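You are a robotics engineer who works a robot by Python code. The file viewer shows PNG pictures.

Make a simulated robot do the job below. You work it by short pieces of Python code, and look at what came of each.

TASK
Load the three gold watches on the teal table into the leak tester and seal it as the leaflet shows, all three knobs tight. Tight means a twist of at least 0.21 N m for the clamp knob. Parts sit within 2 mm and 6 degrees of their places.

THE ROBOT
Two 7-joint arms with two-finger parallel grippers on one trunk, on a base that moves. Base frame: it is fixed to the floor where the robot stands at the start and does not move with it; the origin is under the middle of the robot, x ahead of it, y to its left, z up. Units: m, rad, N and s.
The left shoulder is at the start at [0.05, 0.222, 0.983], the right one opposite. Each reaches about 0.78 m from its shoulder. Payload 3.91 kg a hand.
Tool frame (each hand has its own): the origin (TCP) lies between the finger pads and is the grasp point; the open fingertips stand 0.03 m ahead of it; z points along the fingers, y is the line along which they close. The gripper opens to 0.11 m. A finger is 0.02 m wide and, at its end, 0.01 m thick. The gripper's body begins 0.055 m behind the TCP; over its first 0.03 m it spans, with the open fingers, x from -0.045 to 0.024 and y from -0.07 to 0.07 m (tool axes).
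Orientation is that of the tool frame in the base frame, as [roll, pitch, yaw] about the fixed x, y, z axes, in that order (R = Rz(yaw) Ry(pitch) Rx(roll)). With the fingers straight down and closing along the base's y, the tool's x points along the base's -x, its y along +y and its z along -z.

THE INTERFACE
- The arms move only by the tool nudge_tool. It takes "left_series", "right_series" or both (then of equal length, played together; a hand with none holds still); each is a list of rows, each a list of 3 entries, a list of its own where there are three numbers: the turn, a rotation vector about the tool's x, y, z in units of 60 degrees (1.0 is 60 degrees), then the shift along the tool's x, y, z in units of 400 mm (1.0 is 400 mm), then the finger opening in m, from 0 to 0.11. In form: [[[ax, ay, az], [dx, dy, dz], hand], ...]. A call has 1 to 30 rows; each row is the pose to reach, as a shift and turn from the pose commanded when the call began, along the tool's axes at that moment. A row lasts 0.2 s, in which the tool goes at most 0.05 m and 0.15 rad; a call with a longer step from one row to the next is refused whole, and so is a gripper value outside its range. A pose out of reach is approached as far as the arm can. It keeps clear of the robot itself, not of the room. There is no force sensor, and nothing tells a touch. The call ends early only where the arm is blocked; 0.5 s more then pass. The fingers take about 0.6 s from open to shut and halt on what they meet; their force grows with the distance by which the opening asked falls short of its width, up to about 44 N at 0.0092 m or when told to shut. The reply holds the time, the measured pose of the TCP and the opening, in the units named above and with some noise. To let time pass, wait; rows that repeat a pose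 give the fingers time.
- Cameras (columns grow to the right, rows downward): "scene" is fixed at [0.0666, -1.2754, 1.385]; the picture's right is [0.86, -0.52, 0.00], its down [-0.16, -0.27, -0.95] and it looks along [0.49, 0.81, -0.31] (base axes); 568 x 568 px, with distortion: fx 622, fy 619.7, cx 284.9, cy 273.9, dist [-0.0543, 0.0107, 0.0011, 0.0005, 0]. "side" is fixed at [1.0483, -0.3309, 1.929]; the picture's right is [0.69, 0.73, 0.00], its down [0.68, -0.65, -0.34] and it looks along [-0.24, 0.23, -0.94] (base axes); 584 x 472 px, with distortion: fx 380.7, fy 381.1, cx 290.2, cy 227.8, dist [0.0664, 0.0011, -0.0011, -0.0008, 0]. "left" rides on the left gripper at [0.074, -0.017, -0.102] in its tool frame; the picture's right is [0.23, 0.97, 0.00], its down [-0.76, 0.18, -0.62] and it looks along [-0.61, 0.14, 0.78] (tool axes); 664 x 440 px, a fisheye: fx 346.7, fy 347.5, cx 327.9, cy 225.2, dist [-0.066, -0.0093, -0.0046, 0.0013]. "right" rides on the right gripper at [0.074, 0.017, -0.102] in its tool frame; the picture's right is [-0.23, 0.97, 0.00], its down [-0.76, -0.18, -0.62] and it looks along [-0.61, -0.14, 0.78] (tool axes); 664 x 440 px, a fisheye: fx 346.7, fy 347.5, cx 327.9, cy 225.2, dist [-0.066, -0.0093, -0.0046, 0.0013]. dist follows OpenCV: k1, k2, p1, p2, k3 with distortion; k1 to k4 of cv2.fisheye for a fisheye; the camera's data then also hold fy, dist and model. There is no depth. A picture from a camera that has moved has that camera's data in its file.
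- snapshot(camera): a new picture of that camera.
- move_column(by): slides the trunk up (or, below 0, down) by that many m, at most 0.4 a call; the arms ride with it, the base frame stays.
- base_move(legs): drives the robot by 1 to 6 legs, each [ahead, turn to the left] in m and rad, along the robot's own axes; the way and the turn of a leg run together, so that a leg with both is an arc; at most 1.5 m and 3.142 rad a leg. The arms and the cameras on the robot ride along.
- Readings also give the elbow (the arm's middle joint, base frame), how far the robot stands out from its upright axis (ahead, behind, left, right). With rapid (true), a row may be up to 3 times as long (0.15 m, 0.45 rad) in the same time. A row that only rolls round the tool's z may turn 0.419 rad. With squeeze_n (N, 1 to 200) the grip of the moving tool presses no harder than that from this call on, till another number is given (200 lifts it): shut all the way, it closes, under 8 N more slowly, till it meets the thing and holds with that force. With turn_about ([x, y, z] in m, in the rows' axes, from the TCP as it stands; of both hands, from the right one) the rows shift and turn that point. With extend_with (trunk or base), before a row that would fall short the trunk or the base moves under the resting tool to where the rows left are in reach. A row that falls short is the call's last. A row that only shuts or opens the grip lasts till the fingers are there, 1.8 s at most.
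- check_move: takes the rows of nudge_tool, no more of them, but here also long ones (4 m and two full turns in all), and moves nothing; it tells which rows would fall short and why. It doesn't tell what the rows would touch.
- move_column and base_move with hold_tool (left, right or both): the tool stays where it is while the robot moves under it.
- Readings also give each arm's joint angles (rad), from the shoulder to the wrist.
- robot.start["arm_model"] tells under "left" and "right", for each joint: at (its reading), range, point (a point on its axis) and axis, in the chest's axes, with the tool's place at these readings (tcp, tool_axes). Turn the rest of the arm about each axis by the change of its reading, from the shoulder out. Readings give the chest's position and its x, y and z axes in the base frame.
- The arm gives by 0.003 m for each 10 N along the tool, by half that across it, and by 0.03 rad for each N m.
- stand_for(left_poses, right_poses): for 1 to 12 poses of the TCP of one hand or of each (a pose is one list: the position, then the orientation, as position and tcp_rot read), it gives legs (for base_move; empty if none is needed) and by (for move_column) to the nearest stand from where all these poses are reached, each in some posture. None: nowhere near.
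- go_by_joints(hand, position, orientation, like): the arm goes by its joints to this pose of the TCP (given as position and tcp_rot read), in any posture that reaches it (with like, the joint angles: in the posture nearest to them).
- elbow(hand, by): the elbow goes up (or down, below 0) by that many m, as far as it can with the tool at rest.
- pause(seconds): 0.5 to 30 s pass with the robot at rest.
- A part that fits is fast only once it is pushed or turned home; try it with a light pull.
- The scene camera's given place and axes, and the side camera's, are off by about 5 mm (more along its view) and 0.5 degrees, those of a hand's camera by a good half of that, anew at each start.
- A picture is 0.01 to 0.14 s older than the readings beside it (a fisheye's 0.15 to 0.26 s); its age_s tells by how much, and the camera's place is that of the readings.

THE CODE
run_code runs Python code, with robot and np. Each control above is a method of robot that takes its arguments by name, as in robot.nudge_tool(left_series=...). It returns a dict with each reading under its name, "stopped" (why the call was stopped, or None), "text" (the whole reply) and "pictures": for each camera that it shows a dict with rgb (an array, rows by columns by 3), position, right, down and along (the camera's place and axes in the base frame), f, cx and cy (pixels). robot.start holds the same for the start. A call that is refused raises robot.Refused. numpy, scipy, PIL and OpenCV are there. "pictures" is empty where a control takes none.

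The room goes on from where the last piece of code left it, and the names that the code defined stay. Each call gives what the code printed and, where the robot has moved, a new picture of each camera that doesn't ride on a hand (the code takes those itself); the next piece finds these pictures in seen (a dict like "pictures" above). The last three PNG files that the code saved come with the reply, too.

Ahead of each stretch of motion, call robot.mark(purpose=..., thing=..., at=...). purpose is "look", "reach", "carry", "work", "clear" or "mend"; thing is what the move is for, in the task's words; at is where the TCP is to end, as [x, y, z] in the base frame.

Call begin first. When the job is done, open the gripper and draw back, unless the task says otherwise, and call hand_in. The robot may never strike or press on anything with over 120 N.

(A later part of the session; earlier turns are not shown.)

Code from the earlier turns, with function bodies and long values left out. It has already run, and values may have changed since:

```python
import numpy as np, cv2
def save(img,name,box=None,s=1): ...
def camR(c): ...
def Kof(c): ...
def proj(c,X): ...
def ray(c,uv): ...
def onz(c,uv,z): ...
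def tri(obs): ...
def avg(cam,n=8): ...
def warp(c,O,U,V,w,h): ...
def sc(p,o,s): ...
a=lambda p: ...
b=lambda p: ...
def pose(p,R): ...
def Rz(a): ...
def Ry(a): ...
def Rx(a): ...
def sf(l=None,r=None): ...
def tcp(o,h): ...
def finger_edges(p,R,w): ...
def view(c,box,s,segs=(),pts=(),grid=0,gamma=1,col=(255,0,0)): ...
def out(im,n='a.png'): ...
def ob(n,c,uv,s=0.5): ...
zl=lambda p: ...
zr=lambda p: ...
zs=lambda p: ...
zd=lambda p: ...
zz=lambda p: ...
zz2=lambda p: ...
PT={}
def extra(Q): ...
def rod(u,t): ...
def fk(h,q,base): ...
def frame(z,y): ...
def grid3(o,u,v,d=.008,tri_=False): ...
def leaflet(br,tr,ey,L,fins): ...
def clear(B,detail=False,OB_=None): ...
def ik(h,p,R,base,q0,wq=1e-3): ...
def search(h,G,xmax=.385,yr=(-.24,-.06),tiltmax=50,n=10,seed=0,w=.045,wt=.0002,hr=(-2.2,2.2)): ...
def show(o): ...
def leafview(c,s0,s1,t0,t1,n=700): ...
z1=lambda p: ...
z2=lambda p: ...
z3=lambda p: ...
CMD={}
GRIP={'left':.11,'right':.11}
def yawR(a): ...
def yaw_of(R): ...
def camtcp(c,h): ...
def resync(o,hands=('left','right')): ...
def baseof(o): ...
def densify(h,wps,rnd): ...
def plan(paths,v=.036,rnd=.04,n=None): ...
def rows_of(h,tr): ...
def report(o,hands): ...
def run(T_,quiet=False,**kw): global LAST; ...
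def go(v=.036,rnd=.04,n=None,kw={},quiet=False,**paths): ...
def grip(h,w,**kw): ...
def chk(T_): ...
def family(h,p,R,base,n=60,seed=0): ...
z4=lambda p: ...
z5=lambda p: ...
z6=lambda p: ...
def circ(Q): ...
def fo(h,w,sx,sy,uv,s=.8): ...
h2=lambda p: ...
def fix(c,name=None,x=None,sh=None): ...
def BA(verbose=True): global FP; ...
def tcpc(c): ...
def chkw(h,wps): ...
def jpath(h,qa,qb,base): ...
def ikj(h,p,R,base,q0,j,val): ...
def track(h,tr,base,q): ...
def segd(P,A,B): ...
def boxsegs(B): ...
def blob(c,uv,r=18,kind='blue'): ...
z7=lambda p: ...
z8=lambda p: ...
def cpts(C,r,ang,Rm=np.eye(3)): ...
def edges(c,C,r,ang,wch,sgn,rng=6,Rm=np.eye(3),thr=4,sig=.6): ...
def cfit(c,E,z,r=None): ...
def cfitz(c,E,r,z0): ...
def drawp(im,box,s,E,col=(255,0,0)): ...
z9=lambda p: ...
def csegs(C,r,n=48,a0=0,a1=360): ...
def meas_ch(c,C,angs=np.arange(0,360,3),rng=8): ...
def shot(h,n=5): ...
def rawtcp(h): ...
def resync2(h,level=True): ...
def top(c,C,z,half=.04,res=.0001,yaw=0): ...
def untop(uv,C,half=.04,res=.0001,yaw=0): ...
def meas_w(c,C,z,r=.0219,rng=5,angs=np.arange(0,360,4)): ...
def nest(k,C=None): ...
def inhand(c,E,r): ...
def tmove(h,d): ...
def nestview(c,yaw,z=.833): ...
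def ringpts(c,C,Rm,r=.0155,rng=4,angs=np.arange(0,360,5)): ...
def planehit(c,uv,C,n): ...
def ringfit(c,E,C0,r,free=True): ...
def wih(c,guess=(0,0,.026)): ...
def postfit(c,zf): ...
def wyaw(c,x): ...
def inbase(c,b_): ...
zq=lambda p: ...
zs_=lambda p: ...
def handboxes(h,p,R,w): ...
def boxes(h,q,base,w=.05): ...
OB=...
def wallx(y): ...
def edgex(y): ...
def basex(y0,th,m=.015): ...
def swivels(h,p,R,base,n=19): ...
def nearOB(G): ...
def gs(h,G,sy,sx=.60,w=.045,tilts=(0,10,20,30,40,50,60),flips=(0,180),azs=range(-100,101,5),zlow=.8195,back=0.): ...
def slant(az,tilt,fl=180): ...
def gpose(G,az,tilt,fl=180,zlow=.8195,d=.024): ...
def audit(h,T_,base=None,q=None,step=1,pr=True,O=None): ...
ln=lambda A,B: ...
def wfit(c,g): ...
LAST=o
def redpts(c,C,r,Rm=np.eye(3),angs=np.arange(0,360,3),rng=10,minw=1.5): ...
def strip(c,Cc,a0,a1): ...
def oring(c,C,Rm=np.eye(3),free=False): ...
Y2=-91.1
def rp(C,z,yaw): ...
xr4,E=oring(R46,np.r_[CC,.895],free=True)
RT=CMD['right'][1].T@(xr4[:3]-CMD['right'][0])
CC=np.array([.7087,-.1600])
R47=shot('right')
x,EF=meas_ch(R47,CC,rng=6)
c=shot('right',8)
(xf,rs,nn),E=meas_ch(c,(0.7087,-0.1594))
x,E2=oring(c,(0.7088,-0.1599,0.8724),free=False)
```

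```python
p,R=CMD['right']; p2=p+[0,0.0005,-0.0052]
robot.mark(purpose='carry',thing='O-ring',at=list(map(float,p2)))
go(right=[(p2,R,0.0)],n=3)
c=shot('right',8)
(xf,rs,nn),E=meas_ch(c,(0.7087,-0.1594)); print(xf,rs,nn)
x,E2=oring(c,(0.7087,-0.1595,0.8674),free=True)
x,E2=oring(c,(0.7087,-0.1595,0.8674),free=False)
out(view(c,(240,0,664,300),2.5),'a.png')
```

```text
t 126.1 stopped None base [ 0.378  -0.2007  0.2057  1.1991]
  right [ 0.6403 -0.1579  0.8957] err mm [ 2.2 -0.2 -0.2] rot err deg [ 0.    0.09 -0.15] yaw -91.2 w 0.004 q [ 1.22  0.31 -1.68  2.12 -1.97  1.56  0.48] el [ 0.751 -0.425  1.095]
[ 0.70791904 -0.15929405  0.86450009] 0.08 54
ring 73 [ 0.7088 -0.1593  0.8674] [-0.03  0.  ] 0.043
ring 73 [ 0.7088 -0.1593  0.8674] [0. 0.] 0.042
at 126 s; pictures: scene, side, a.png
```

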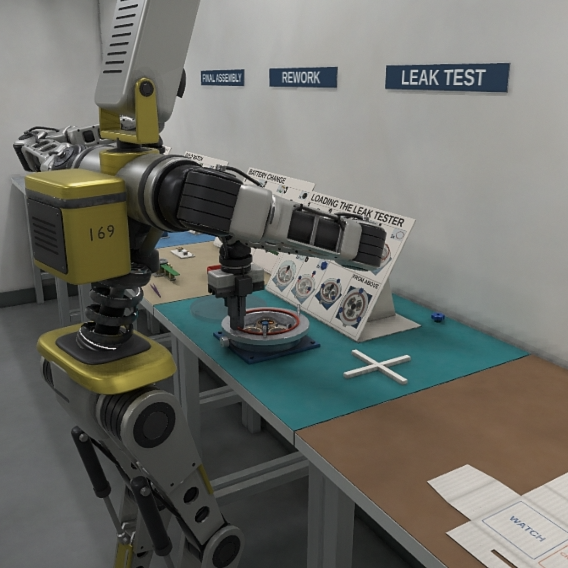

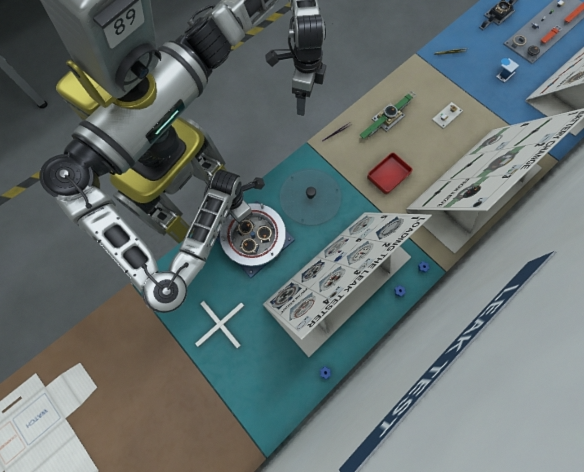

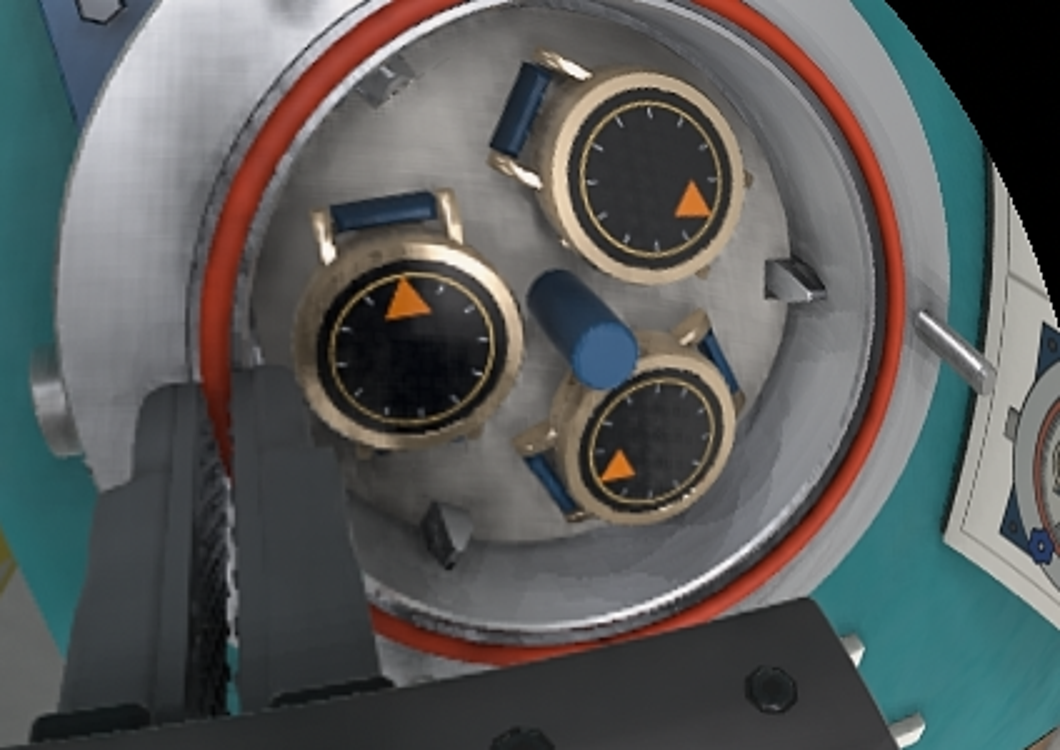

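```python
p,R=CMD['right']; p2=p+[-0.0008,0.0,-0.0012]
go(right=[(p2,R,0.0)],n=2)
c=shot('right',8)
(xf,rs,nn),E=meas_ch(c,(0.7087,-0.1594)); print(xf,rs,nn)
x,E2=oring(c,(0.708,-0.1595,0.8664),free=True)
x,E2=oring(c,(0.708,-0.1595,0.8664),free=False)
out(view(c,(240,0,664,300),2.5),'a.png')
```

```text
t 126.6 stopped None base [ 0.3781 -0.2007  0.2057  1.1991]
  right [ 0.64   -0.1577  0.8957] err mm [2.7 0.  1. ] rot err deg [ 0.06  0.03 -0.21] yaw -91.3 w 0.004 q [ 1.21  0.31 -1.68  2.12 -1.98  1.56  0.49] el [ 0.751 -0.425  1.095]
[ 0.70697909 -0.15906427  0.86356395] 0.09 53
ring 73 [ 0.708  -0.1592  0.8663] [ 0.03 -0.08] 0.055
ring 73 [ 0.7081 -0.1592  0.8663] [0. 0.] 0.054
at 127 s; pictures: scene, side, a.png
```

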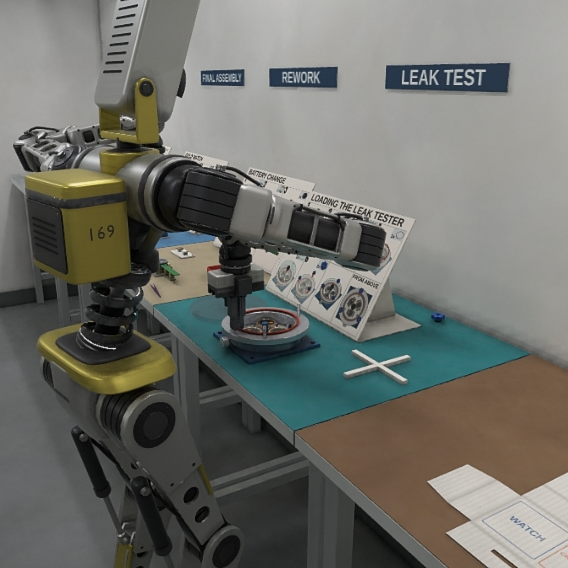

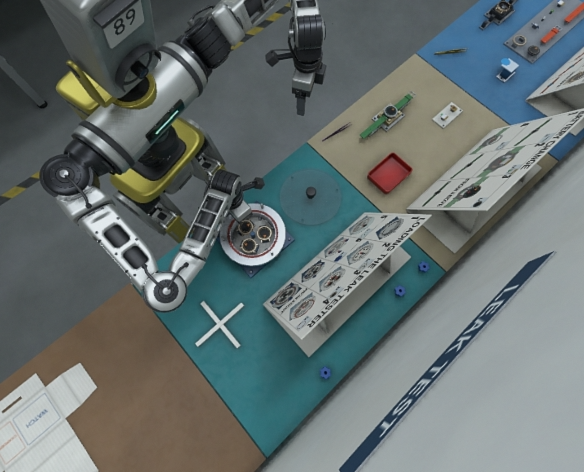

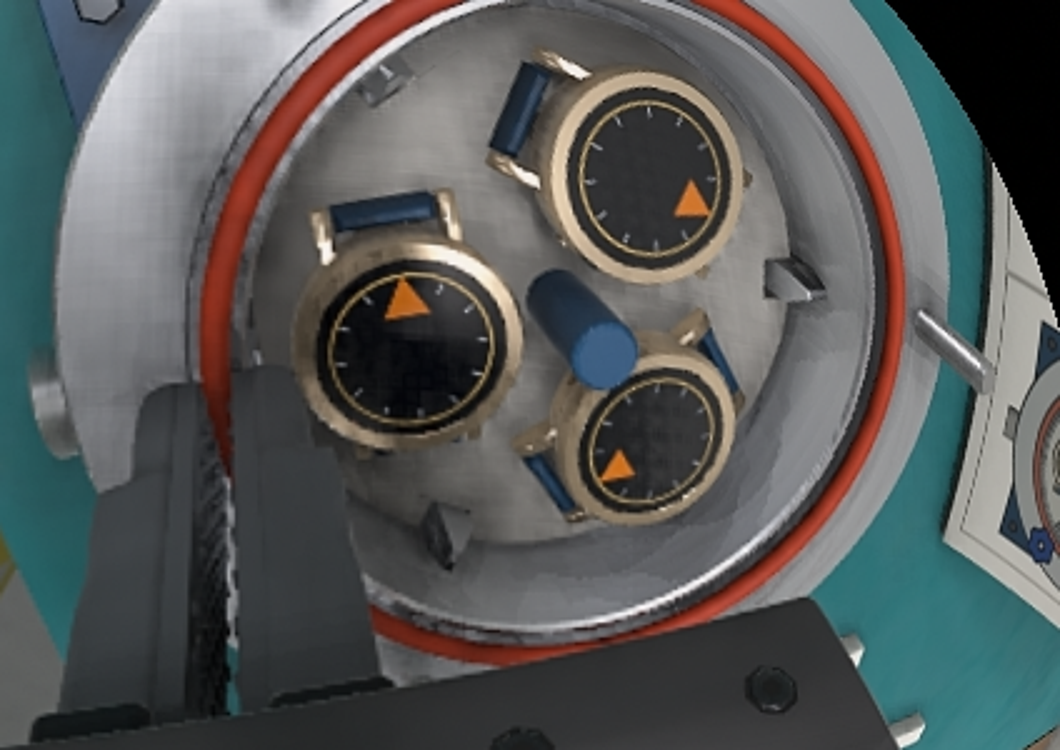

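```python
p,R=CMD['right']; p2=p+[0.0003,0.0,0.0024]
robot.mark(purpose='clear',thing='O-ring',at=list(map(float,p2)))
run({'right':[(p2,R,0.0),(p2,R,0.0),(p2,R,0.014)]})
c=shot('right',8)
(xf,rs,nn),E=meas_ch(c,(0.708,-0.1594)); print(xf,rs,nn)
x,E2=oring(c,(0.708,-0.1595,0.8655),free=True)
x,E2=oring(c,(0.708,-0.1595,0.8655),free=False)
out(view(c,(240,0,664,300),2.5),'a.png')
```

```text
t 127.5 stopped None base [ 0.3782 -0.2005  0.2058  1.199 ]
  right [ 0.6377 -0.1587  0.8962] err mm [ 0.1 -1.  -0.9] rot err deg [-0.46 -0.31 -0.03] yaw -91.1 w 0.0141 q [ 1.22  0.3  -1.69  2.13 -1.98  1.57  0.5 ] el [ 0.751 -0.42   1.095]
[ 0.70904921 -0.15930941  0.8656513 ] 0.11 55
ring 86 [ 0.7085 -0.1594  0.8656] [ 0.12 -0.26] 0.072
ring 86 [ 0.7086 -0.1592  0.8658] [0. 0.] 0.089
at 128 s; pictures: scene, side, a.png
```

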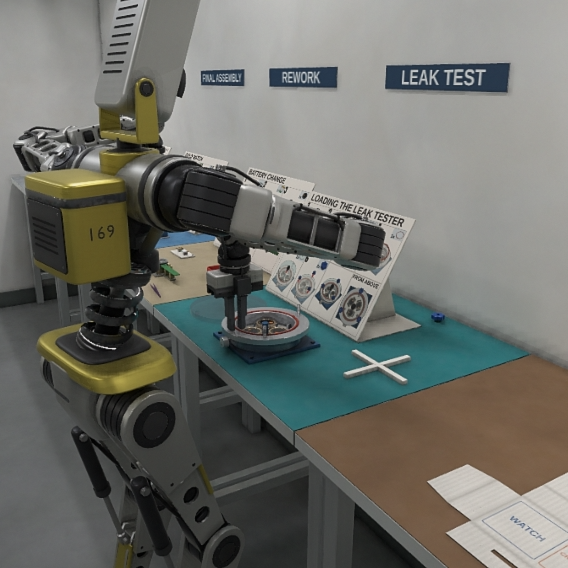

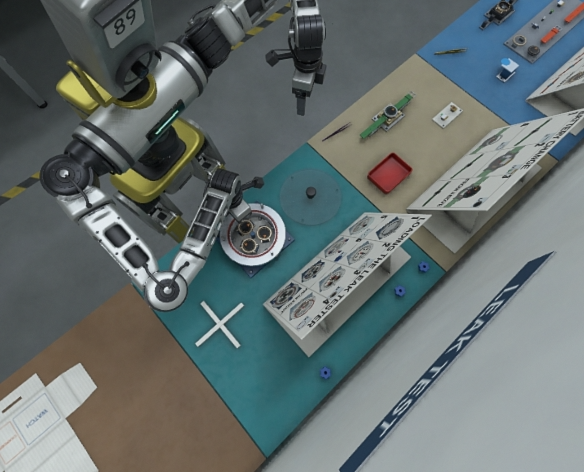

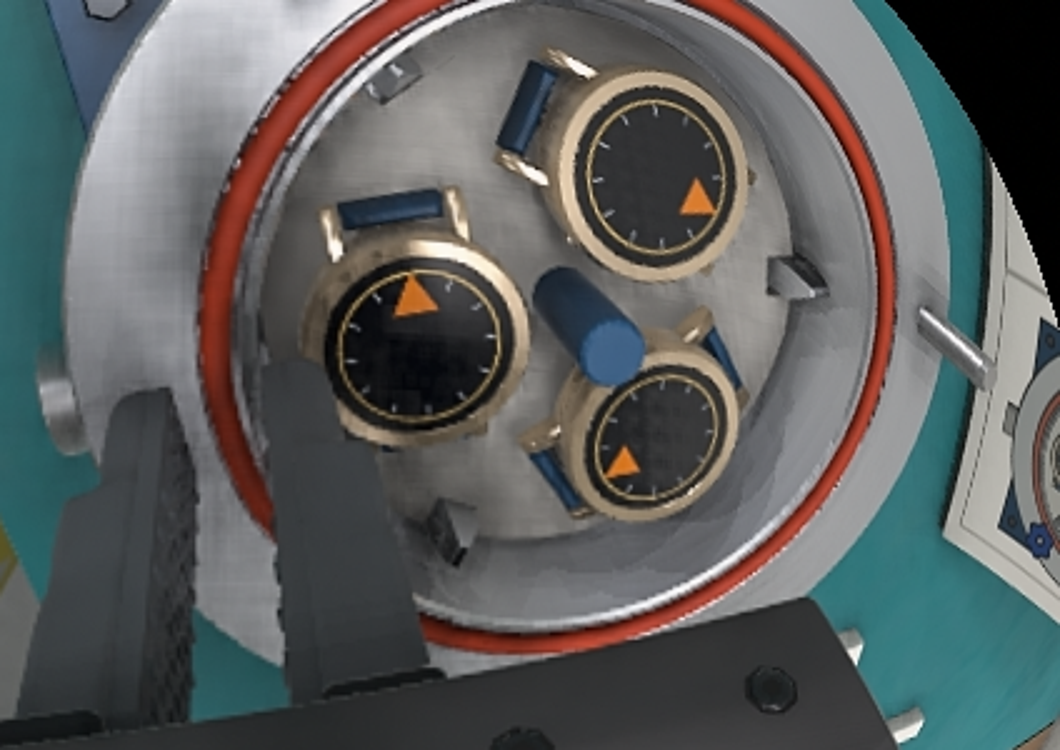

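```python
G1=np.array([1.126,-0.272,0.828]); O1=OB[np.linalg.norm(OB-G1-[-.1,0,.15],axis=1)<.5]
def swiv(h,p,R,base,q0s,O,w=.045,pr=True):
    res=[]
    for q0 in q0s:
        for v in np.arange(-2.5,2.51,.25):
            q,e=ikj(h,p,R,base,q0,2,v)
            if e<5e-4:
                c=clear(boxes(h,q,base,w),True,O); res.append((v,c,q))
    if pr:
        for v,c,q in res: print('   ',v,c,q.round(2),fk(h,q,base)[2][3].round(2))
    return res
import time
t0=time.time()
for by,th,zc in[(-.30,45,1.10),(-.40,45,1.10),(-.45,40,1.15),(-.50,45,1.10)]:
  base=np.array([basex(by,th),by,np.radians(th),zc])
  print('base',base.round(3))
  for az,tilt,fl in[(20.7,15,0),(20.7,25,0),(80.7,20,0),(80.7,30,0),(80.7,40,0),(80.7,20,180),(80.7,30,180),(80.7,45,180)]:
    p,R=gpose(G1,az,tilt,fl)
    q0=ik('right',p,R,base,np.array([1.2,.8,-1.2,1.0,-1.5,1.,0.]))[0]
    r=swiv('right',p,R,base,[q0],O1,pr=False)
    print(' ',az,tilt,fl,'hand',clear(handboxes('right',p,R,.045),True,O1),[(round(v,2),float(round(c[0],3))) for v,c,q in r][::2])
print(time.time()-t0)
```

```text
0.0), (np.float64(2.0), -0.025), (np.float64(2.5), -0.015)]
  80.7 20 0 hand (np.float64(-0.0076), 'body', 'wall') [(np.float64(-2.5), -0.008), (np.float64(-2.0), -0.008), (np.float64(-1.5), -0.008), (np.float64(-1.0), -0.008), (np.float64(-0.5), -0.008), (np.float64(0.0), -0.008), (np.float64(2.0), -0.01), (np.float64(2.5), -0.008)]
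  80.7 30 0 hand (np.float64(-0.0056), 'body', 'wall') [(np.float64(-2.5), -0.006), (np.float64(-2.0), -0.006), (np.float64(-1.5), -0.006), (np.float64(-1.0), -0.006), (np.float64(-0.5), -0.006), (np.float64(0.0), -0.006), (np.float64(0.5), -0.006), (np.float64(2.25), -0.006)]
  80.7 40 0 hand (np.float64(-0.0036), 'body', 'wall') [(np.float64(-2.5), -0.004), (np.float64(-2.0), -0.004), (np.float64(-1.5), -0.004), (np.float64(-1.0), -0.004), (np.float64(-0.5), -0.004), (np.float64(0.0), -0.004), (np.float64(0.5), -0.004), (np.float64(2.0), -0.004), (np.float64(2.5), -0.004)]
  80.7 20 180 hand (np.float64(-0.0076), 'body', 'wall') [(np.float64(-2.5), -0.008), (np.float64(-2.0), -0.008), (np.float64(-1.5), -0.008), (np.float64(-1.0), -0.008), (np.float64(-0.5), -0.008), (np.float64(0.0), -0.008), (np.float64(2.0), -0.01), (np.float64(2.5), -0.008)]
  80.7 30 180 hand (np.float64(-0.0056), 'body', 'wall') [(np.float64(-2.5), -0.006), (np.float64(-2.0), -0.006), (np.float64(-1.5), -0.006), (np.float64(-1.0), -0.006), (np.float64(-0.5), -0.006), (np.float64(0.0), -0.006), (np.float64(0.5), -0.006), (np.float64(2.5), -0.006)]
  80.7 45 180 hand (np.float64(-0.0027), 'body', 'wall') [(np.float64(-2.5), -0.003), (np.float64(-2.0), -0.003), (np.float64(-1.5), -0.003), (np.float64(-1.0), -0.003), (np.float64(-0.5), -0.003), (np.float64(0.0), -0.003), (np.float64(0.5), -0.003), (np.float64(2.25), -0.003)]
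base [ 0.411 -0.4    0.785  1.1  ]
  20.7 15 0 hand (np.float64(0.0275), 'bump', 'wall') [(np.float64(-2.5), 0.014), (np.float64(-2.0), 0.015), (np.float64(-1.5), 0.015), (np.float64(-1.0), 0.015), (np.float64(-0.5), 0.015)]
  20.7 25 0 hand (np.float64(0.0308), 'fing', 'leaf') [(np.float64(-2.5), -0.001), (np.float64(-2.0), -0.001), (np.float64(-1.5), 0.0), (np.float64(-1.0), 0.001), (np.float64(-0.5), -0.001), (np.float64(1.75), -0.015), (np.float64(2.25), -0.013)]
  80.7 20 0 hand (np.float64(-0.0076), 'body', 'wall') [(np.float64(-2.5), -0.008), (np.float64(-2.0), -0.008), (np.float64(-1.5), -0.008), (np.float64(-1.0), -0.008), (np.float64(-0.5), -0.008), (np.float64(0.0), -0.008), (np.float64(2.0), -0.008), (np.float64(2.5), -0.008)]
  80.7 30 0 hand (np.float64(-0.0056), 'body', 'wall') [(np.float64(-2.5), -0.006), (np.float64(-2.0), -0.006), (np.float64(-1.5), -0.006), (np.float64(-1.0), -0.006), (np.float64(-0.5), -0.006), (np.float64(0.0), -0.006), (np.float64(2.0), -0.006), (np.float64(2.5), -0.006)]
  80.7 40 0 hand (np.float64(-0.0036), 'body', 'wall') [(np.float64(-2.5), -0.004), (np.float64(-2.0), -0.004), (np.float64(-1.5), -0.004), (np.float64(-1.0), -0.004), (np.float64(-0.5), -0.004), (np.float64(0.0), -0.004), (np.float64(0.5), -0.004), (np.float64(2.25), -0.004)]
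  80.7 20 180 hand (np.float64(-0.0076), 'body', 'wall') [(np.float64(-2.5), -0.008), (np.float64(-2.0), -0.008), (np.float64(-1.5), -0.008), (np.float64(-1.0), -0.008), (np.float64(-0.5), -0.008), (np.float64(0.0), -0.008), (np.float64(2.0), -0.008), (np.float64(2.5), -0.008)]
  80.7 30 180 hand (np.float64(-0.0056), 'body', 'wall') [(np.float64(-2.5), -0.006), (np.float64(-2.0), -0.006), (np.float64(-1.5), -0.006), (np.float64(-1.0), -0.006), (np.float64(-0.5), -0.006), (np.float64(0.0), -0.006), (np.float64(2.0), -0.006), (np.float64(2.5), -0.006)]
  80.7 45 180 hand (np.float64(-0.0027), 'body', 'wall') [(np.float64(-2.5), -0.003), (np.float64(-2.0), -0.003), (np.float64(-1.5), -0.003), (np.float64(-1.0), -0.003), (np.float64(-0.5), -0.003), (np.float64(0.0), -0.003), (np.float64(0.5), -0.003), (np.float64(2.25), -0.003)]
base [ 0.42  -0.45   0.698  1.15 ]
  20.7 15 0 hand (np.float64(0.0275), 'bump', 'wall') [(np.float64(-2.5), 0.011), (np.float64(-2.0), 0.015), (np.float64(-1.5), 0.015), (np.float64(-1.0), 0.015), (np.float64(-0.5), 0.016)]
  20.7 25 0 hand (np.float64(0.0308), 'fing', 'leaf') [(np.float64(-2.5), 0.0), (np.float64(-2.0), -0.0), (np.float64(-1.5), 0.001), (np.float64(-1.0), 0.0), (np.float64(-0.5), -0.0), (np.float64(1.75), -0.004), (np.float64(2.25), -0.002)]
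  80.7 20 0 hand (np.float64(-0.0076), 'body', 'wall') [(np.float64(-2.5), -0.008), (np.float64(-2.0), -0.008), (np.float64(-1.5), -0.008), (np.float64(-1.0), -0.008), (np.float64(-0.5), -0.008), (np.float64(0.0), -0.008), (np.float64(2.25), -0.008)]
  80.7 30 0 hand (np.float64(-0.0056), 'body', 'wall') [(np.float64(-2.5), -0.006), (np.float64(-2.0), -0.006), (np.float64(-1.5), -0.006), (np.float64(-1.0), -0.006), (np.float64(-0.5), -0.006), (np.float64(0.0), -0.006), (np.float64(2.0), -0.006), (np.float64(2.5), -0.006)]
  80.7 40 0 hand (np.float64(-0.0036), 'body', 'wall') [(np.float64(-2.5), -0.004), (np.float64(-2.0), -0.004), (np.float64(-1.5), -0.004), (np.float64(-1.0), -0.004), (np.float64(-0.5), -0.004), (np.float64(0.0), -0.004), (np.float64(0.5), -0.004), (np.float64(2.25), -0.004)]
  80.7 20 180 hand (np.float64(-0.0076), 'body', 'wall') [(np.float64(-2.5), -0.008), (np.float64(-2.0), -0.008), (np.float64(-1.5), -0.008), (np.float64(-1.0), -0.008), (np.float64(-0.5), -0.008), (np.float64(0.0), -0.008), (np.float64(2.25), -0.008)]
  80.7 30 180 hand (np.float64(-0.0056), 'body', 'wall') [(np.float64(-2.5), -0.006), (np.float64(-2.0), -0.006), (np.float64(-1.5), -0.006), (np.float64(-1.0), -0.006), (np.float64(-0.5), -0.006), (np.float64(0.0), -0.006), (np.float64(2.0), -0.006), (np.float64(2.5), -0.006)]
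  80.7 45 180 hand (np.float64(-0.0027), 'body', 'wall') [(np.float64(-2.5), -0.003), (np.float64(-2.0), -0.003), (np.float64(-1.5), -0.003), (np.float64(-1.0), -0.003), (np.float64(-0.5), -0.003), (np.float64(0.0), -0.003), (np.float64(0.5), -0.003), (np.float64(2.5), -0.003)]
base [ 0.41  -0.5    0.785  1.1  ]
  20.7 15 0 hand (np.float64(0.0275), 'bump', 'wall') [(np.float64(-2.5), 0.013), (np.float64(-2.0), 0.015), (np.float64(-1.5), 0.015), (np.float64(-1.0), 0.015), (np.float64(-0.5), 0.016)]
  20.7 25 0 hand (np.float64(0.0308), 'fing', 'leaf') [(np.float64(-2.5), 0.001), (np.float64(-2.0), 0.001), (np.float64(-1.5), 0.001), (np.float64(-1.0), 0.0), (np.float64(-0.5), -0.0)]
  80.7 20 0 hand (np.float64(-0.0076), 'body', 'wall') [(np.float64(-2.5), -0.008), (np.float64(-2.0), -0.008), (np.float64(-1.5), -0.008), (np.float64(-1.0), -0.008), (np.float64(-0.5), -0.008), (np.float64(0.0), -0.008), (np.float64(2.25), -0.008)]
  80.7 30 0 hand (np.float64(-0.0056), 'body', 'wall') [(np.float64(-2.5), -0.006), (np.float64(-2.0), -0.006), (np.float64(-1.5), -0.006), (np.float64(-1.0), -0.006), (np.float64(-0.5), -0.006), (np.float64(0.0), -0.006), (np.float64(2.0), -0.006)]
  80.7 40 0 hand (np.float64(-0.0036), 'body', 'wall') [(np.float64(-2.5), -0.004), (np.float64(-2.0), -0.004), (np.float64(-1.5), -0.004), (np.float64(-1.0), -0.004), (np.float64(-0.5), -0.004), (np.float64(0.0), -0.004), (np.float64(0.5), -0.004), (np.float64(2.25), -0.004)]
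  80.7 20 180 hand (np.float64(-0.0076), 'body', 'wall') [(np.float64(-2.5), -0.008), (np.float64(-2.0), -0.008), (np.float64(-1.5), -0.008), (np.float64(-1.0), -0.008), (np.float64(-0.5), -0.008), (np.float64(0.0), -0.008), (np.float64(2.25), -0.008)]
  80.7 30 180 hand (np.float64(-0.0056), 'body', 'wall') [(np.float64(-2.5), -0.006), (np.float64(-2.0), -0.006), (np.float64(-1.5), -0.006), (np.float64(-1.0), -0.006), (np.float64(-0.5), -0.006), (np.float64(0.0), -0.006), (np.float64(2.0), -0.006), (np.float64(2.5), -0.006)]
  80.7 45 180 hand (np.float64(-0.0027), 'body', 'wall') [(np.float64(-2.5), -0.003), (np.float64(-2.0), -0.003), (np.float64(-1.5), -0.003), (np.float64(-1.0), -0.003), (np.float64(-0.5), -0.003), (np.float64(0.0), -0.003), (np.float64(0.5), -0.003), (np.float64(2.5), -0.003)]
57.477272510528564
at 128 s; pictures: none, as the robot has not moved
```

```python
np.set_printoptions(legacy='1.25',suppress=True,linewidth=200)
def sw1(h,p,R,base,q0,O,vs,w=.045):
    q0=ik(h,p,R,base,np.array(q0))[0]; res=[]
    for v in vs:
        q,e=ikj(h,p,R,base,q0,2,v)
        if e<5e-4: res.append((v,clear(boxes(h,q,base,w),True,O),q)); q0=q
    return res
for by,th,zc in[(-.42,45,1.12),(-.42,35,1.15)]:
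  base=np.array([basex(by,th),by,np.radians(th),zc]); print('base',base.round(3))
  for az,tilt,fl in[(20,10,0),(20,13,0),(28,13,0),(28,17,0),(35,15,0),(35,20,0),(35,25,0),(35,30,0),(66,35,0),(66,45,180),(66,55,180),(70,50,180)]:
    p,R=gpose(G1,az,tilt,fl)
    r=sw1('right',p,R,base,[1.2,.8,-1.2,1.0,-1.5,1.,0. if fl==0 else 2.5],O1,[-2,-1.5,-1,-.5,0])
    print(' ',az,tilt,fl,'hand',clear(handboxes('right',p,R,.045),True,O1),[(v,round(c[0],3),c[1]) for v,c,q in r],r[len(r)//2][2].round(2) if r else '')
```

```text
base [ 0.411 -0.42   0.785  1.12 ]
  20 10 0 hand (0.0204, 'bump', 'wall') [(-2, 0.02, 'bump'), (-1.5, 0.02, 'bump'), (-1, 0.02, 'bump'), (-0.5, 0.02, 'bump')] [ 1.2   0.63 -1.    0.77 -2.11  1.44 -2.64]
  20 13 0 hand (0.0247, 'bump', 'wall') [(-2, 0.018, 'fore2'), (-1.5, 0.019, 'wrist'), (-1, 0.019, 'wrist'), (-0.5, 0.02, 'wrist')] [ 1.17  0.67 -1.    0.88 -2.13  1.41 -2.59]
  28 13 0 hand (0.0202, 'body', 'wall') [(-2, 0.02, 'body'), (-1.5, 0.02, 'body'), (-1, 0.02, 'body'), (-0.5, 0.02, 'body')] [ 1.17  0.69 -1.    0.88 -2.09  1.39 -2.74]
  28 17 0 hand (0.0252, 'body', 'wall') [(-2, 0.016, 'wrist'), (-1.5, 0.016, 'wrist'), (-1, 0.016, 'wrist'), (-0.5, 0.015, 'wrist')] [ 1.13  0.74 -1.    1.   -2.11  1.34 -2.67]
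  35 15 0 hand (0.0162, 'body', 'wall') [(-2, 0.016, 'body'), (-1.5, 0.016, 'body'), (-1, 0.016, 'body'), (-0.5, 0.016, 'body')] [ 1.15  0.73 -1.    0.94 -2.06  1.35 -2.84]
  35 20 0 hand (0.022, 'body', 'wall') [(-2, 0.019, 'wrist'), (-1.5, 0.019, 'wrist'), (-1, 0.019, 'wrist'), (-0.5, 0.02, 'wrist')] [ 1.1   0.79 -1.    1.08 -2.09  1.27 -2.77]
  35 25 0 hand (0.0258, 'fing', 'leaf') [(-2, 0.018, 'wrist'), (-1.5, 0.018, 'wrist'), (-1, 0.018, 'wrist'), (-0.5, 0.019, 'wrist')] [ 1.05  0.85 -1.    1.19 -2.12  1.19 -2.7 ]
  35 30 0 hand (0.0244, 'fing', 'leaf') [(-2, 0.022, 'wrist'), (-1.5, 0.021, 'wrist'), (-1, 0.02, 'wrist'), (-0.5, 0.021, 'wrist')] [ 1.    0.9  -1.    1.28 -2.18  1.1  -2.63]
  66 35 0 hand (0.0064, 'body', 'wall') [(-2, 0.006, 'body'), (-1.5, 0.006, 'body'), (-1, 0.006, 'body'), (-0.5, 0.006, 'body'), (0, 0.006, 'body')] [ 0.99  0.97 -1.    1.16 -1.71  0.92  2.82]
  66 45 180 hand (0.0116, 'body', 'wall') [(-2, 0.012, 'body'), (-1.5, 0.012, 'body'), (-1, 0.012, 'body'), (-0.5, 0.012, 'body'), (0, 0.012, 'body')] [ 0.89  1.05 -1.    1.25 -1.59  0.68 -0.38]
  66 55 180 hand (0.0155, 'fing', 'leaf') [(-2, 0.016, 'fing'), (-1.5, 0.016, 'fing'), (-1, 0.016, 'fing'), (-0.5, 0.016, 'fing'), (0, 0.016, 'fing')] [ 0.8   1.09 -1.    1.28 -1.38  0.45 -0.58]
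  70 50 180 hand (0.0094, 'body', 'wall') [(-2, 0.009, 'body'), (-1.5, 0.009, 'body'), (-1, 0.009, 'body'), (-0.5, 0.009, 'body'), (0, 0.009, 'body')] [ 0.86  1.06 -1.    1.21 -1.37  0.61 -0.64]
base [ 0.43  -0.42   0.611  1.15 ]
  20 10 0 hand (0.0204, 'bump', 'wall') [(-2, 0.015, 'fore2'), (-1.5, 0.018, 'fore2'), (-1, 0.018, 'fore2'), (-0.5, 0.016, 'fore2')] [ 1.27  0.25 -1.    0.4  -2.2   1.32 -2.77]
  20 13 0 hand (0.0247, 'bump', 'wall') [(-2, 0.016, 'fore2'), (-1.5, 0.018, 'fore2'), (-1, 0.018, 'fore2'), (-0.5, 0.016, 'fore2')] [ 1.21  0.33 -1.    0.6  -2.23  1.32 -2.68]
  28 13 0 hand (0.0202, 'body', 'wall') [(-2, 0.02, 'body'), (-1.5, 0.02, 'body'), (-1, 0.02, 'body'), (-0.5, 0.02, 'body')] [ 1.21  0.34 -1.    0.61 -2.19  1.31 -2.83]
  28 17 0 hand (0.0252, 'body', 'wall') [(-2, 0.016, 'wrist'), (-1.5, 0.016, 'wrist'), (-1, 0.016, 'wrist'), (-0.5, 0.015, 'wrist')] [ 1.15  0.41 -1.    0.77 -2.22  1.28 -2.75]
  35 15 0 hand (0.0162, 'body', 'wall') [(-2, 0.016, 'body'), (-1.5, 0.016, 'body'), (-1, 0.016, 'body')] [ 1.34  0.44 -1.5   0.7  -1.76  1.14 -2.86]
  35 20 0 hand (0.022, 'body', 'wall') [] 
  35 25 0 hand (0.0258, 'fing', 'leaf') [] 
  35 30 0 hand (0.0244, 'fing', 'leaf') [] 
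  66 35 0 hand (0.0064, 'body', 'wall') [(-2, 0.006, 'body'), (-1.5, 0.006, 'body'), (-1, 0.006, 'body'), (-0.5, 0.006, 'body'), (0, 0.006, 'body')] [ 1.03  0.65 -1.    1.   -1.82  0.93  2.76]
  66 45 180 hand (0.0116, 'body', 'wall') [(-2, 0.012, 'body'), (-1.5, 0.012, 'body'), (-1, 0.012, 'body'), (-0.5, 0.012, 'body'), (0, 0.012, 'body')] [ 0.94  0.73 -1.    1.09 -1.71  0.72 -0.45]
  66 55 180 hand (0.0155, 'fing', 'leaf') [(-2, 0.016, 'fing'), (-1.5, 0.016, 'fing'), (-1, 0.016, 'fing'), (-0.5, 0.016, 'fing'), (0, 0.016, 'fing')] [ 0.86  0.78 -1.    1.13 -1.51  0.51 -0.62]
  70 50 180 hand (0.0094, 'body', 'wall') [(-2, 0.009, 'body'), (-1.5, 0.009, 'body'), (-1, 0.009, 'body'), (-0.5, 0.009, 'body'), (0, 0.009, 'body')] [ 0.92  0.75 -1.    1.06 -1.5   0.66 -0.69]
at 128 s; pictures: none, as the robot has not moved
```

```python
for bx,by,th,zc in[(.378,-.2005,45,1.12),(.378,-.2005,55,1.12),(.40,-.32,45,1.12)]:
  base=np.array([bx,by,np.radians(th),zc]); print('base',base.round(3),basex(by,th))
  for az,tilt,fl in[(20,12,0),(15,10,0),(28,20,180),(35,22,180),(35,26,180),(35,30,180),(38,35,180)]:
    p,R=gpose(G1,az,tilt,fl)
    r=sw1('right',p,R,base,[1.2,.8,-1.2,1.0,-1.5,1.,-2.6 if fl==0 else 0.3],O1,[-2.4,-2,-1.6,-1.2,-.8,-.4])
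    print(' ',az,tilt,fl,'hand',clear(handboxes('right',p,R,.045),True,O1),[(v,round(c[0],3),c[1]) for v,c,q in r],r[len(r)//2][2].round(2) if r else '')
```

```text
base [ 0.378 -0.2    0.785  1.12 ] 0.4146498833387373
  20 12 0 hand (0.0233, 'bump', 'wall') [(-2.4, 0.006, 'fore2'), (-2, 0.009, 'fore2'), (-1.6, 0.011, 'fore2'), (-1.2, 0.012, 'fore2'), (-0.8, 0.013, 'fore2'), (-0.4, 0.012, 'fore2')] [ 1.11  1.23 -1.2   1.09 -1.74  1.25 -2.85]
  15 10 0 hand (0.0212, 'bump', 'wall') [(-2.4, 0.003, 'fore2'), (-2, 0.006, 'fore2'), (-1.6, 0.009, 'fore2'), (-1.2, 0.01, 'fore2'), (-0.8, 0.01, 'fore2'), (-0.4, 0.01, 'fore2')] [ 1.13  1.19 -1.2   1.04 -1.75  1.29 -2.78]
  28 20 180 hand (0.0002, 'cam', 'wall') [(-2.4, 0.0, 'cam'), (-2, 0.0, 'cam'), (-1.6, 0.0, 'cam'), (-1.2, 0.0, 'cam'), (-0.8, 0.0, 'cam'), (-0.4, 0.0, 'cam')] [ 1.04  1.34 -1.2   1.24 -1.71  1.05  0.21]
  35 22 180 hand (0.0048, 'cam', 'wall') [(-2.4, 0.005, 'cam'), (-2, 0.005, 'cam'), (-1.6, 0.005, 'cam'), (-1.2, 0.005, 'cam'), (-0.8, 0.005, 'cam'), (-0.4, 0.005, 'cam')] [ 1.02  1.36 -1.2   1.25 -1.64  0.99  0.05]
  35 26 180 hand (0.0138, 'cam', 'wall') [(-2.4, 0.014, 'cam'), (-2, 0.014, 'cam'), (-1.6, 0.014, 'cam'), (-1.2, 0.014, 'cam'), (-0.8, 0.014, 'cam'), (-0.4, 0.014, 'cam')] [ 0.98  1.41 -1.2   1.31 -1.64  0.89  0.08]
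  35 30 180 hand (0.0229, 'cam', 'wall') [(-2.4, 0.023, 'wrist'), (-2, 0.023, 'wrist'), (-1.6, 0.023, 'wrist'), (-1.2, 0.023, 'wrist'), (-0.8, 0.023, 'wrist'), (-0.4, 0.023, 'cam')] [ 0.93  1.45 -1.2   1.37 -1.65  0.78  0.11]
  38 35 180 hand (0.0224, 'fing', 'leaf') [(-2.4, 0.022, 'fing'), (-2, 0.022, 'fing'), (-1.6, 0.022, 'fing'), (-1.2, 0.022, 'fing'), (-0.8, 0.022, 'fing'), (-0.4, 0.022, 'fing')] [ 0.87  1.49 -1.2   1.4  -1.59  0.63  0.04]
base [ 0.378 -0.2    0.96   1.12 ] 0.39971084851841954
  20 12 0 hand (0.0233, 'bump', 'wall') [(-2.4, 0.01, 'fore2'), (-2, 0.01, 'fore2'), (-1.6, 0.01, 'fore2'), (-1.2, 0.01, 'fore2'), (-0.8, 0.011, 'fore2'), (-0.4, 0.011, 'fore2')] [ 0.93  1.54 -1.2   1.22 -1.56  1.11 -2.84]
  15 10 0 hand (0.0212, 'bump', 'wall') [(-2.4, 0.006, 'fore2'), (-2, 0.007, 'fore2'), (-1.6, 0.008, 'fore2'), (-1.2, 0.009, 'fore2'), (-0.8, 0.009, 'fore2'), (-0.4, 0.01, 'fore2')] [ 0.96  1.51 -1.2   1.19 -1.58  1.17 -2.76]
  28 20 180 hand (0.0002, 'cam', 'wall') [(-2.4, 0.0, 'cam'), (-2, 0.0, 'cam'), (-1.6, 0.0, 'cam'), (-1.2, 0.0, 'cam'), (-0.8, 0.0, 'cam')] [ 1.26  1.64 -1.6   1.35 -1.55  0.9   0.21]
  35 22 180 hand (0.0048, 'cam', 'wall') [(-2.4, 0.005, 'cam'), (-2, 0.005, 'cam'), (-1.6, 0.005, 'cam'), (-1.2, 0.005, 'cam'), (-0.8, 0.005, 'cam')] [ 1.24  1.66 -1.6   1.35 -1.47  0.84  0.03]
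  35 26 180 hand (0.0138, 'cam', 'wall') [(-2.4, 0.014, 'cam'), (-2, 0.014, 'cam'), (-1.6, 0.014, 'cam'), (-1.2, 0.014, 'cam'), (-0.8, 0.014, 'cam')] [ 1.2   1.7  -1.6   1.41 -1.48  0.74  0.05]
  35 30 180 hand (0.0229, 'cam', 'wall') [(-2.4, 0.023, 'cam'), (-2, 0.023, 'cam'), (-1.6, 0.023, 'cam'), (-1.2, 0.023, 'cam'), (-0.8, 0.023, 'cam')] [ 1.16  1.73 -1.6   1.45 -1.49  0.63  0.07]
  38 35 180 hand (0.0224, 'fing', 'leaf') [(-2.4, 0.022, 'fing'), (-2, 0.022, 'fing'), (-1.6, 0.022, 'fing'), (-1.2, 0.022, 'fing'), (-0.8, 0.022, 'fing')] [ 1.09  1.77 -1.6   1.48 -1.39  0.48 -0.05]
base [ 0.4   -0.32   0.785  1.12 ] 0.4126542333387373
  20 12 0 hand (0.0233, 'bump', 'wall') [(-2.4, 0.013, 'fore2'), (-2, 0.017, 'fore2'), (-1.6, 0.02, 'fore2'), (-1.2, 0.021, 'fore2'), (-0.8, 0.022, 'fore2'), (-0.4, 0.02, 'fore2')] [ 1.18  0.99 -1.2   1.09 -1.88  1.33 -2.62]
  15 10 0 hand (0.0212, 'bump', 'wall') [(-2.4, 0.011, 'fore2'), (-2, 0.016, 'fore2'), (-1.6, 0.019, 'fore2'), (-1.2, 0.02, 'fore2'), (-0.8, 0.021, 'fore2'), (-0.4, 0.019, 'fore2')] [ 1.2   0.95 -1.2   1.03 -1.88  1.37 -2.56]
  28 20 180 hand (0.0002, 'cam', 'wall') [(-2.4, 0.0, 'cam'), (-2, 0.0, 'cam'), (-1.6, 0.0, 'cam'), (-1.2, 0.0, 'cam'), (-0.8, 0.0, 'cam'), (-0.4, 0.0, 'cam')] [ 1.12  1.1  -1.2   1.26 -1.91  1.16  0.48]
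  35 22 180 hand (0.0048, 'cam', 'wall') [(-2.4, 0.005, 'cam'), (-2, 0.005, 'cam'), (-1.6, 0.005, 'cam'), (-1.2, 0.005, 'cam'), (-0.8, 0.005, 'cam'), (-0.4, 0.005, 'cam')] [ 1.1   1.13 -1.2   1.29 -1.87  1.1   0.34]
  35 26 180 hand (0.0138, 'cam', 'wall') [(-2.4, 0.014, 'cam'), (-2, 0.014, 'cam'), (-1.6, 0.014, 'cam'), (-1.2, 0.014, 'cam'), (-0.8, 0.014, 'cam'), (-0.4, 0.014, 'cam')] [ 1.07  1.17 -1.2   1.36 -1.91  1.01  0.39]
  35 30 180 hand (0.0229, 'cam', 'wall') [(-2.4, 0.02, 'wrist'), (-2, 0.02, 'wrist'), (-1.6, 0.02, 'wrist'), (-1.2, 0.02, 'wrist'), (-0.8, 0.02, 'wrist'), (-0.4, 0.021, 'wrist')] [ 1.04  1.21 -1.2   1.42 -1.95  0.93  0.45]
  38 35 180 hand (0.0224, 'fing', 'leaf') [(-2.4, 0.022, 'fing'), (-2, 0.022, 'fing'), (-1.6, 0.022, 'fing'), (-1.2, 0.022, 'fing'), (-0.8, 0.022, 'fing'), (-0.4, 0.022, 'fing')] [ 0.99  1.26 -1.2   1.47 -1.98  0.8   0.44]
at 128 s; pictures: none, as the robot has not moved
```

```python
p,R=CMD['right']
LK=np.array([0.729,0.062,0.862])
Rp=slant(3,32,180)
T_=plan({'right':[(p+[0,0,.06],R,.02),((0.76,-0.30,0.99),yawR(-120),.035),((0.83,-0.50,1.0),slant(15,12,180),.045),((0.83,-0.72,1.02),Rp,.045)],
         'left':[((0.60,0.16,1.09),yawR(33),.08),((0.70,0.085,1.0),yawR(55),.06),((LK[0],LK[1],0.935),yawR(59),.05)]},v=.038)
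print(len(T_['right']))
audit('right',T_,step=3); audit('left',T_,step=3); chk(T_)
```

```text
22
0 [ 0.638 -0.158  0.912] (0.1147, 'tip', 'table') q [ 1.24  0.31 -1.65  2.15 -1.94  1.59  0.5 ] e 0.0000
3 [ 0.675 -0.201  0.967] (0.17, 'tip', 'table') q [ 1.33  0.5  -1.51  2.24 -1.77  1.66  0.53] e 0.0000
6 [ 0.745 -0.283  0.986] (0.1571, 'tip', 'leaf') q [ 1.36  0.84 -1.43  2.2  -1.69  1.64  0.44] e 0.0000
9 [ 0.783 -0.365  0.993] (0.1578, 'cam', 'leaf') q [ 1.35  1.15 -1.38  2.2  -1.7   1.56  0.45] e 0.0000
12 [ 0.811 -0.446  0.997] (0.1882, 'tip', 'leaf') q [ 1.33  1.4  -1.36  2.14 -1.7   1.44  0.47] e 0.0000
15 [ 0.83  -0.537  1.003] (0.2046, 'tip', 'table') q [ 1.31  1.63 -1.37  2.05 -1.69  1.27  0.42] e 0.0000
18 [ 0.83  -0.647  1.013] (0.2147, 'tip', 'table') q [ 1.33  1.87 -1.44  1.91 -1.61  1.02  0.15] e 0.0000
21 [ 0.83 -0.72  1.02] (0.2223, 'tip', 'table') q [ 1.38  1.95 -1.51  1.74 -1.48  0.88 -0.07] e 0.0000
worst (0.1147, 'tip', 'table', 0)
0 [0.588 0.165 1.093] (0.2956, 'tip', 'table') q [ 2.3   1.5  -1.96  2.35 -1.3   1.77 -1.92] e 0.0000
3 [0.614 0.15  1.078] (0.2805, 'tip', 'table') q [ 2.24  1.38 -2.    2.32 -1.33  1.66 -1.8 ] e 0.0000
6 [0.638 0.132 1.056] (0.2592, 'tip', 'table') q [ 2.16  1.26 -2.03  2.28 -1.37  1.54 -1.65] e 0.0000
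9 [0.661 0.114 1.035] (0.2378, 'tip', 'table') q [ 2.09  1.14 -2.06  2.23 -1.41  1.44 -1.51] e 0.0000
12 [0.685 0.096 1.013] (0.2163, 'tip', 'table') q [ 2.01  1.02 -2.07  2.16 -1.44  1.35 -1.37] e 0.0000
15 [0.705 0.081 0.988] (0.1893, 'tip', 'leaf') q [ 1.93  0.91 -2.08  2.09 -1.48  1.28 -1.27] e 0.0000
18 [0.72  0.07  0.956] (0.1592, 'tip', 'table') q [ 1.85  0.83 -2.1   2.02 -1.53  1.21 -1.2 ] e 0.0000
21 [0.729 0.062 0.935] (0.138, 'tip', 'table') q [ 1.8   0.78 -2.11  1.97 -1.56  1.16 -1.17] e 0.0000
worst (0.138, 'tip', 'table', 21)
every row is in reach
at 128 s; pictures: scene, side
```

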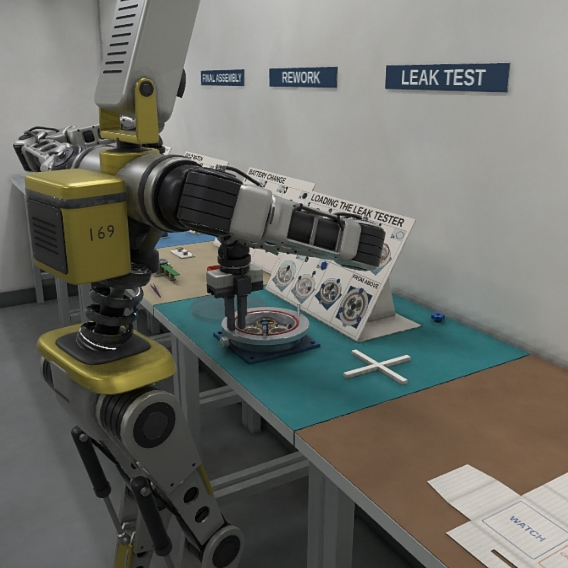

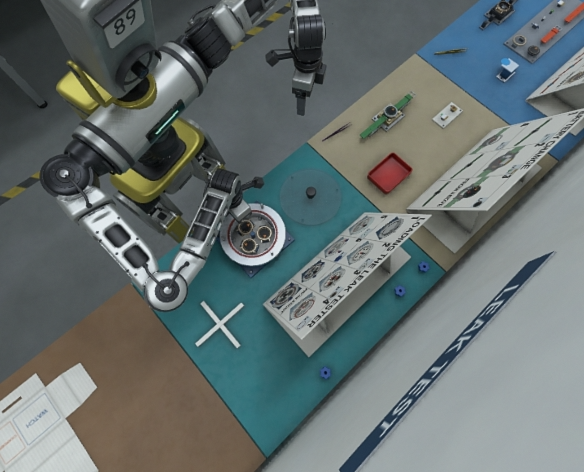

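```python
robot.mark(purpose='reach',thing='lid',at=[float(LK[0]),float(LK[1]),0.935])
run(T_)
L50=c=shot('left',8)
out(view(c,(0,0,664,440),1.6,pts=[PT['lidk'],PT['lh1'],PT['lh2'],PT['lh3']]),'a.png')
s=fix(dict(avg('side',6),name='side')); out(view(s,(200,150,360,290),6),'b.png')
```

```text
t 132.5 stopped None base [ 0.3781 -0.1994  0.2058  1.1995]
  right [ 0.8294 -0.721   1.0204] err mm [-0.6 -1.   0.4] rot err deg [-0.24  0.25 -0.04] yaw -176.9 w 0.045 q [ 1.36  1.95 -1.5   1.74 -1.48  0.88 -0.08] el [ 0.442 -0.705  1.218]
  left [0.7296 0.0616 0.9353] err mm [ 0.6 -0.4  0.3] rot err deg [-0.23  0.18 -0.12] yaw 58.9 w 0.0511 q [ 1.8   0.77 -2.11  1.96 -1.55  1.16 -1.18] el [0.558 0.266 1.244]
at 133 s; pictures: scene, side, a.png, b.png
```

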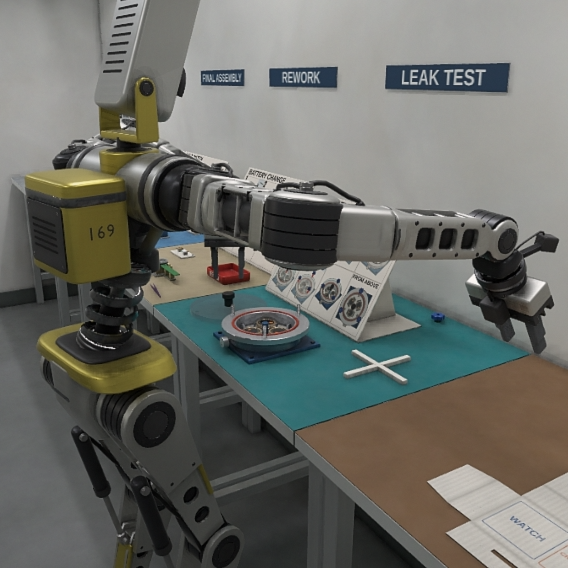

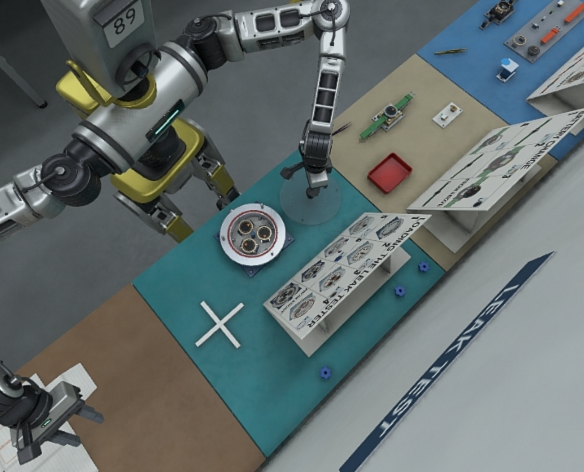

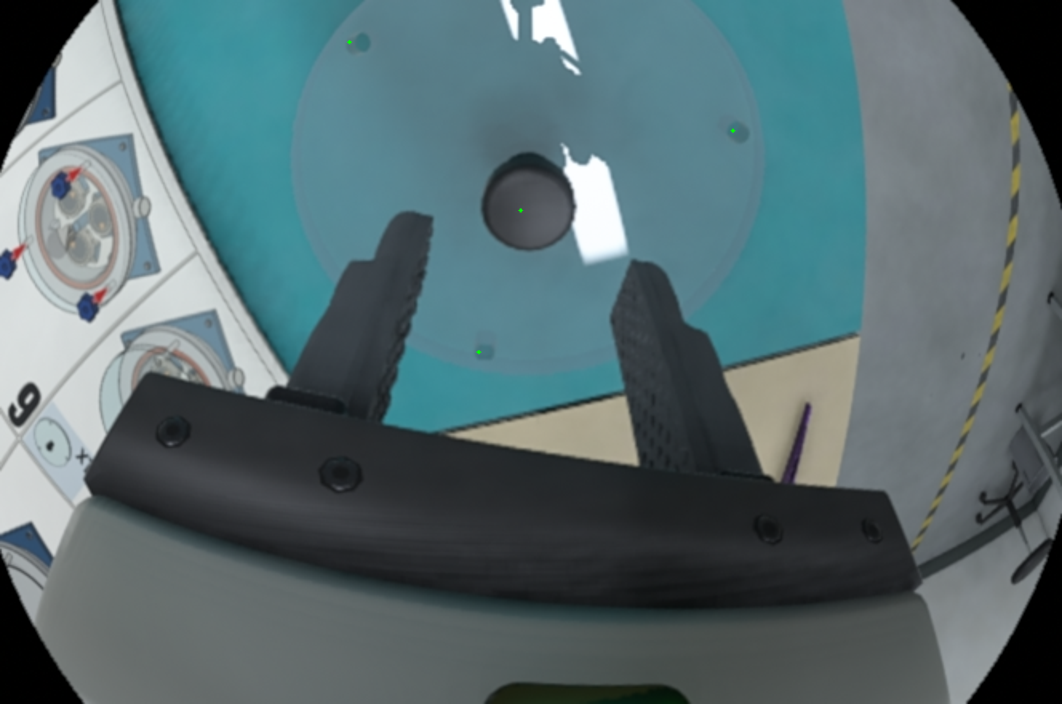

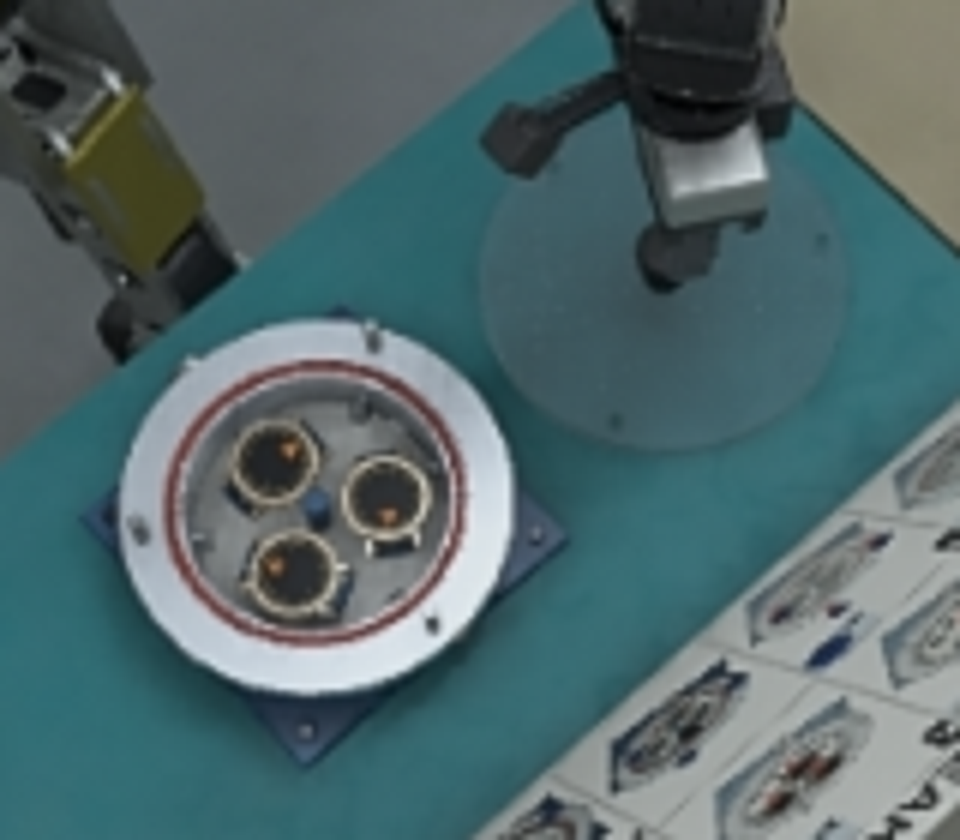

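```python
c=L50
def enh(im,lo=None,hi=None):
    g=im.astype(float); lo=np.percentile(g,1,axis=(0,1)) if lo is None else lo; hi=np.percentile(g,99,axis=(0,1)) if hi is None else hi
    return np.clip((g-lo)/(hi-lo+1e-6)*255,0,255).astype(np.uint8)
hs=[(223,26),(461,82),(302,220)]
ims=[enh(view(c,(u-16,v-16,u+16,v+16),10)) for u,v in hs]
out(np.hstack(ims),'a.png')
p,R=CMD['left']; w=LAST['left_gripper_width']
segs=[]
for s_ in(-1,1):
    A=[p+R@[x_,s_*(w/2+y_),.03] for x_,y_ in[(-.01,0),(.01,0),(.01,.01),(-.01,.01),(-.01,0)]]
    segs+=[(A[i],A[i+1]) for i in range(4)]+[(A[0],A[0]-R[:,2]*.04),(A[1],A[1]-R[:,2]*.04)]
out(view(c,(210,70,470,260),4,segs=segs,gamma=.6),'b.png')
print(c['position'],c['rawpos'])
```

```text
[ 0.70734696 -0.00472843  1.03263244] [ 0.7072 -0.01    1.039 ]
at 133 s; pictures: a.png, b.png
```

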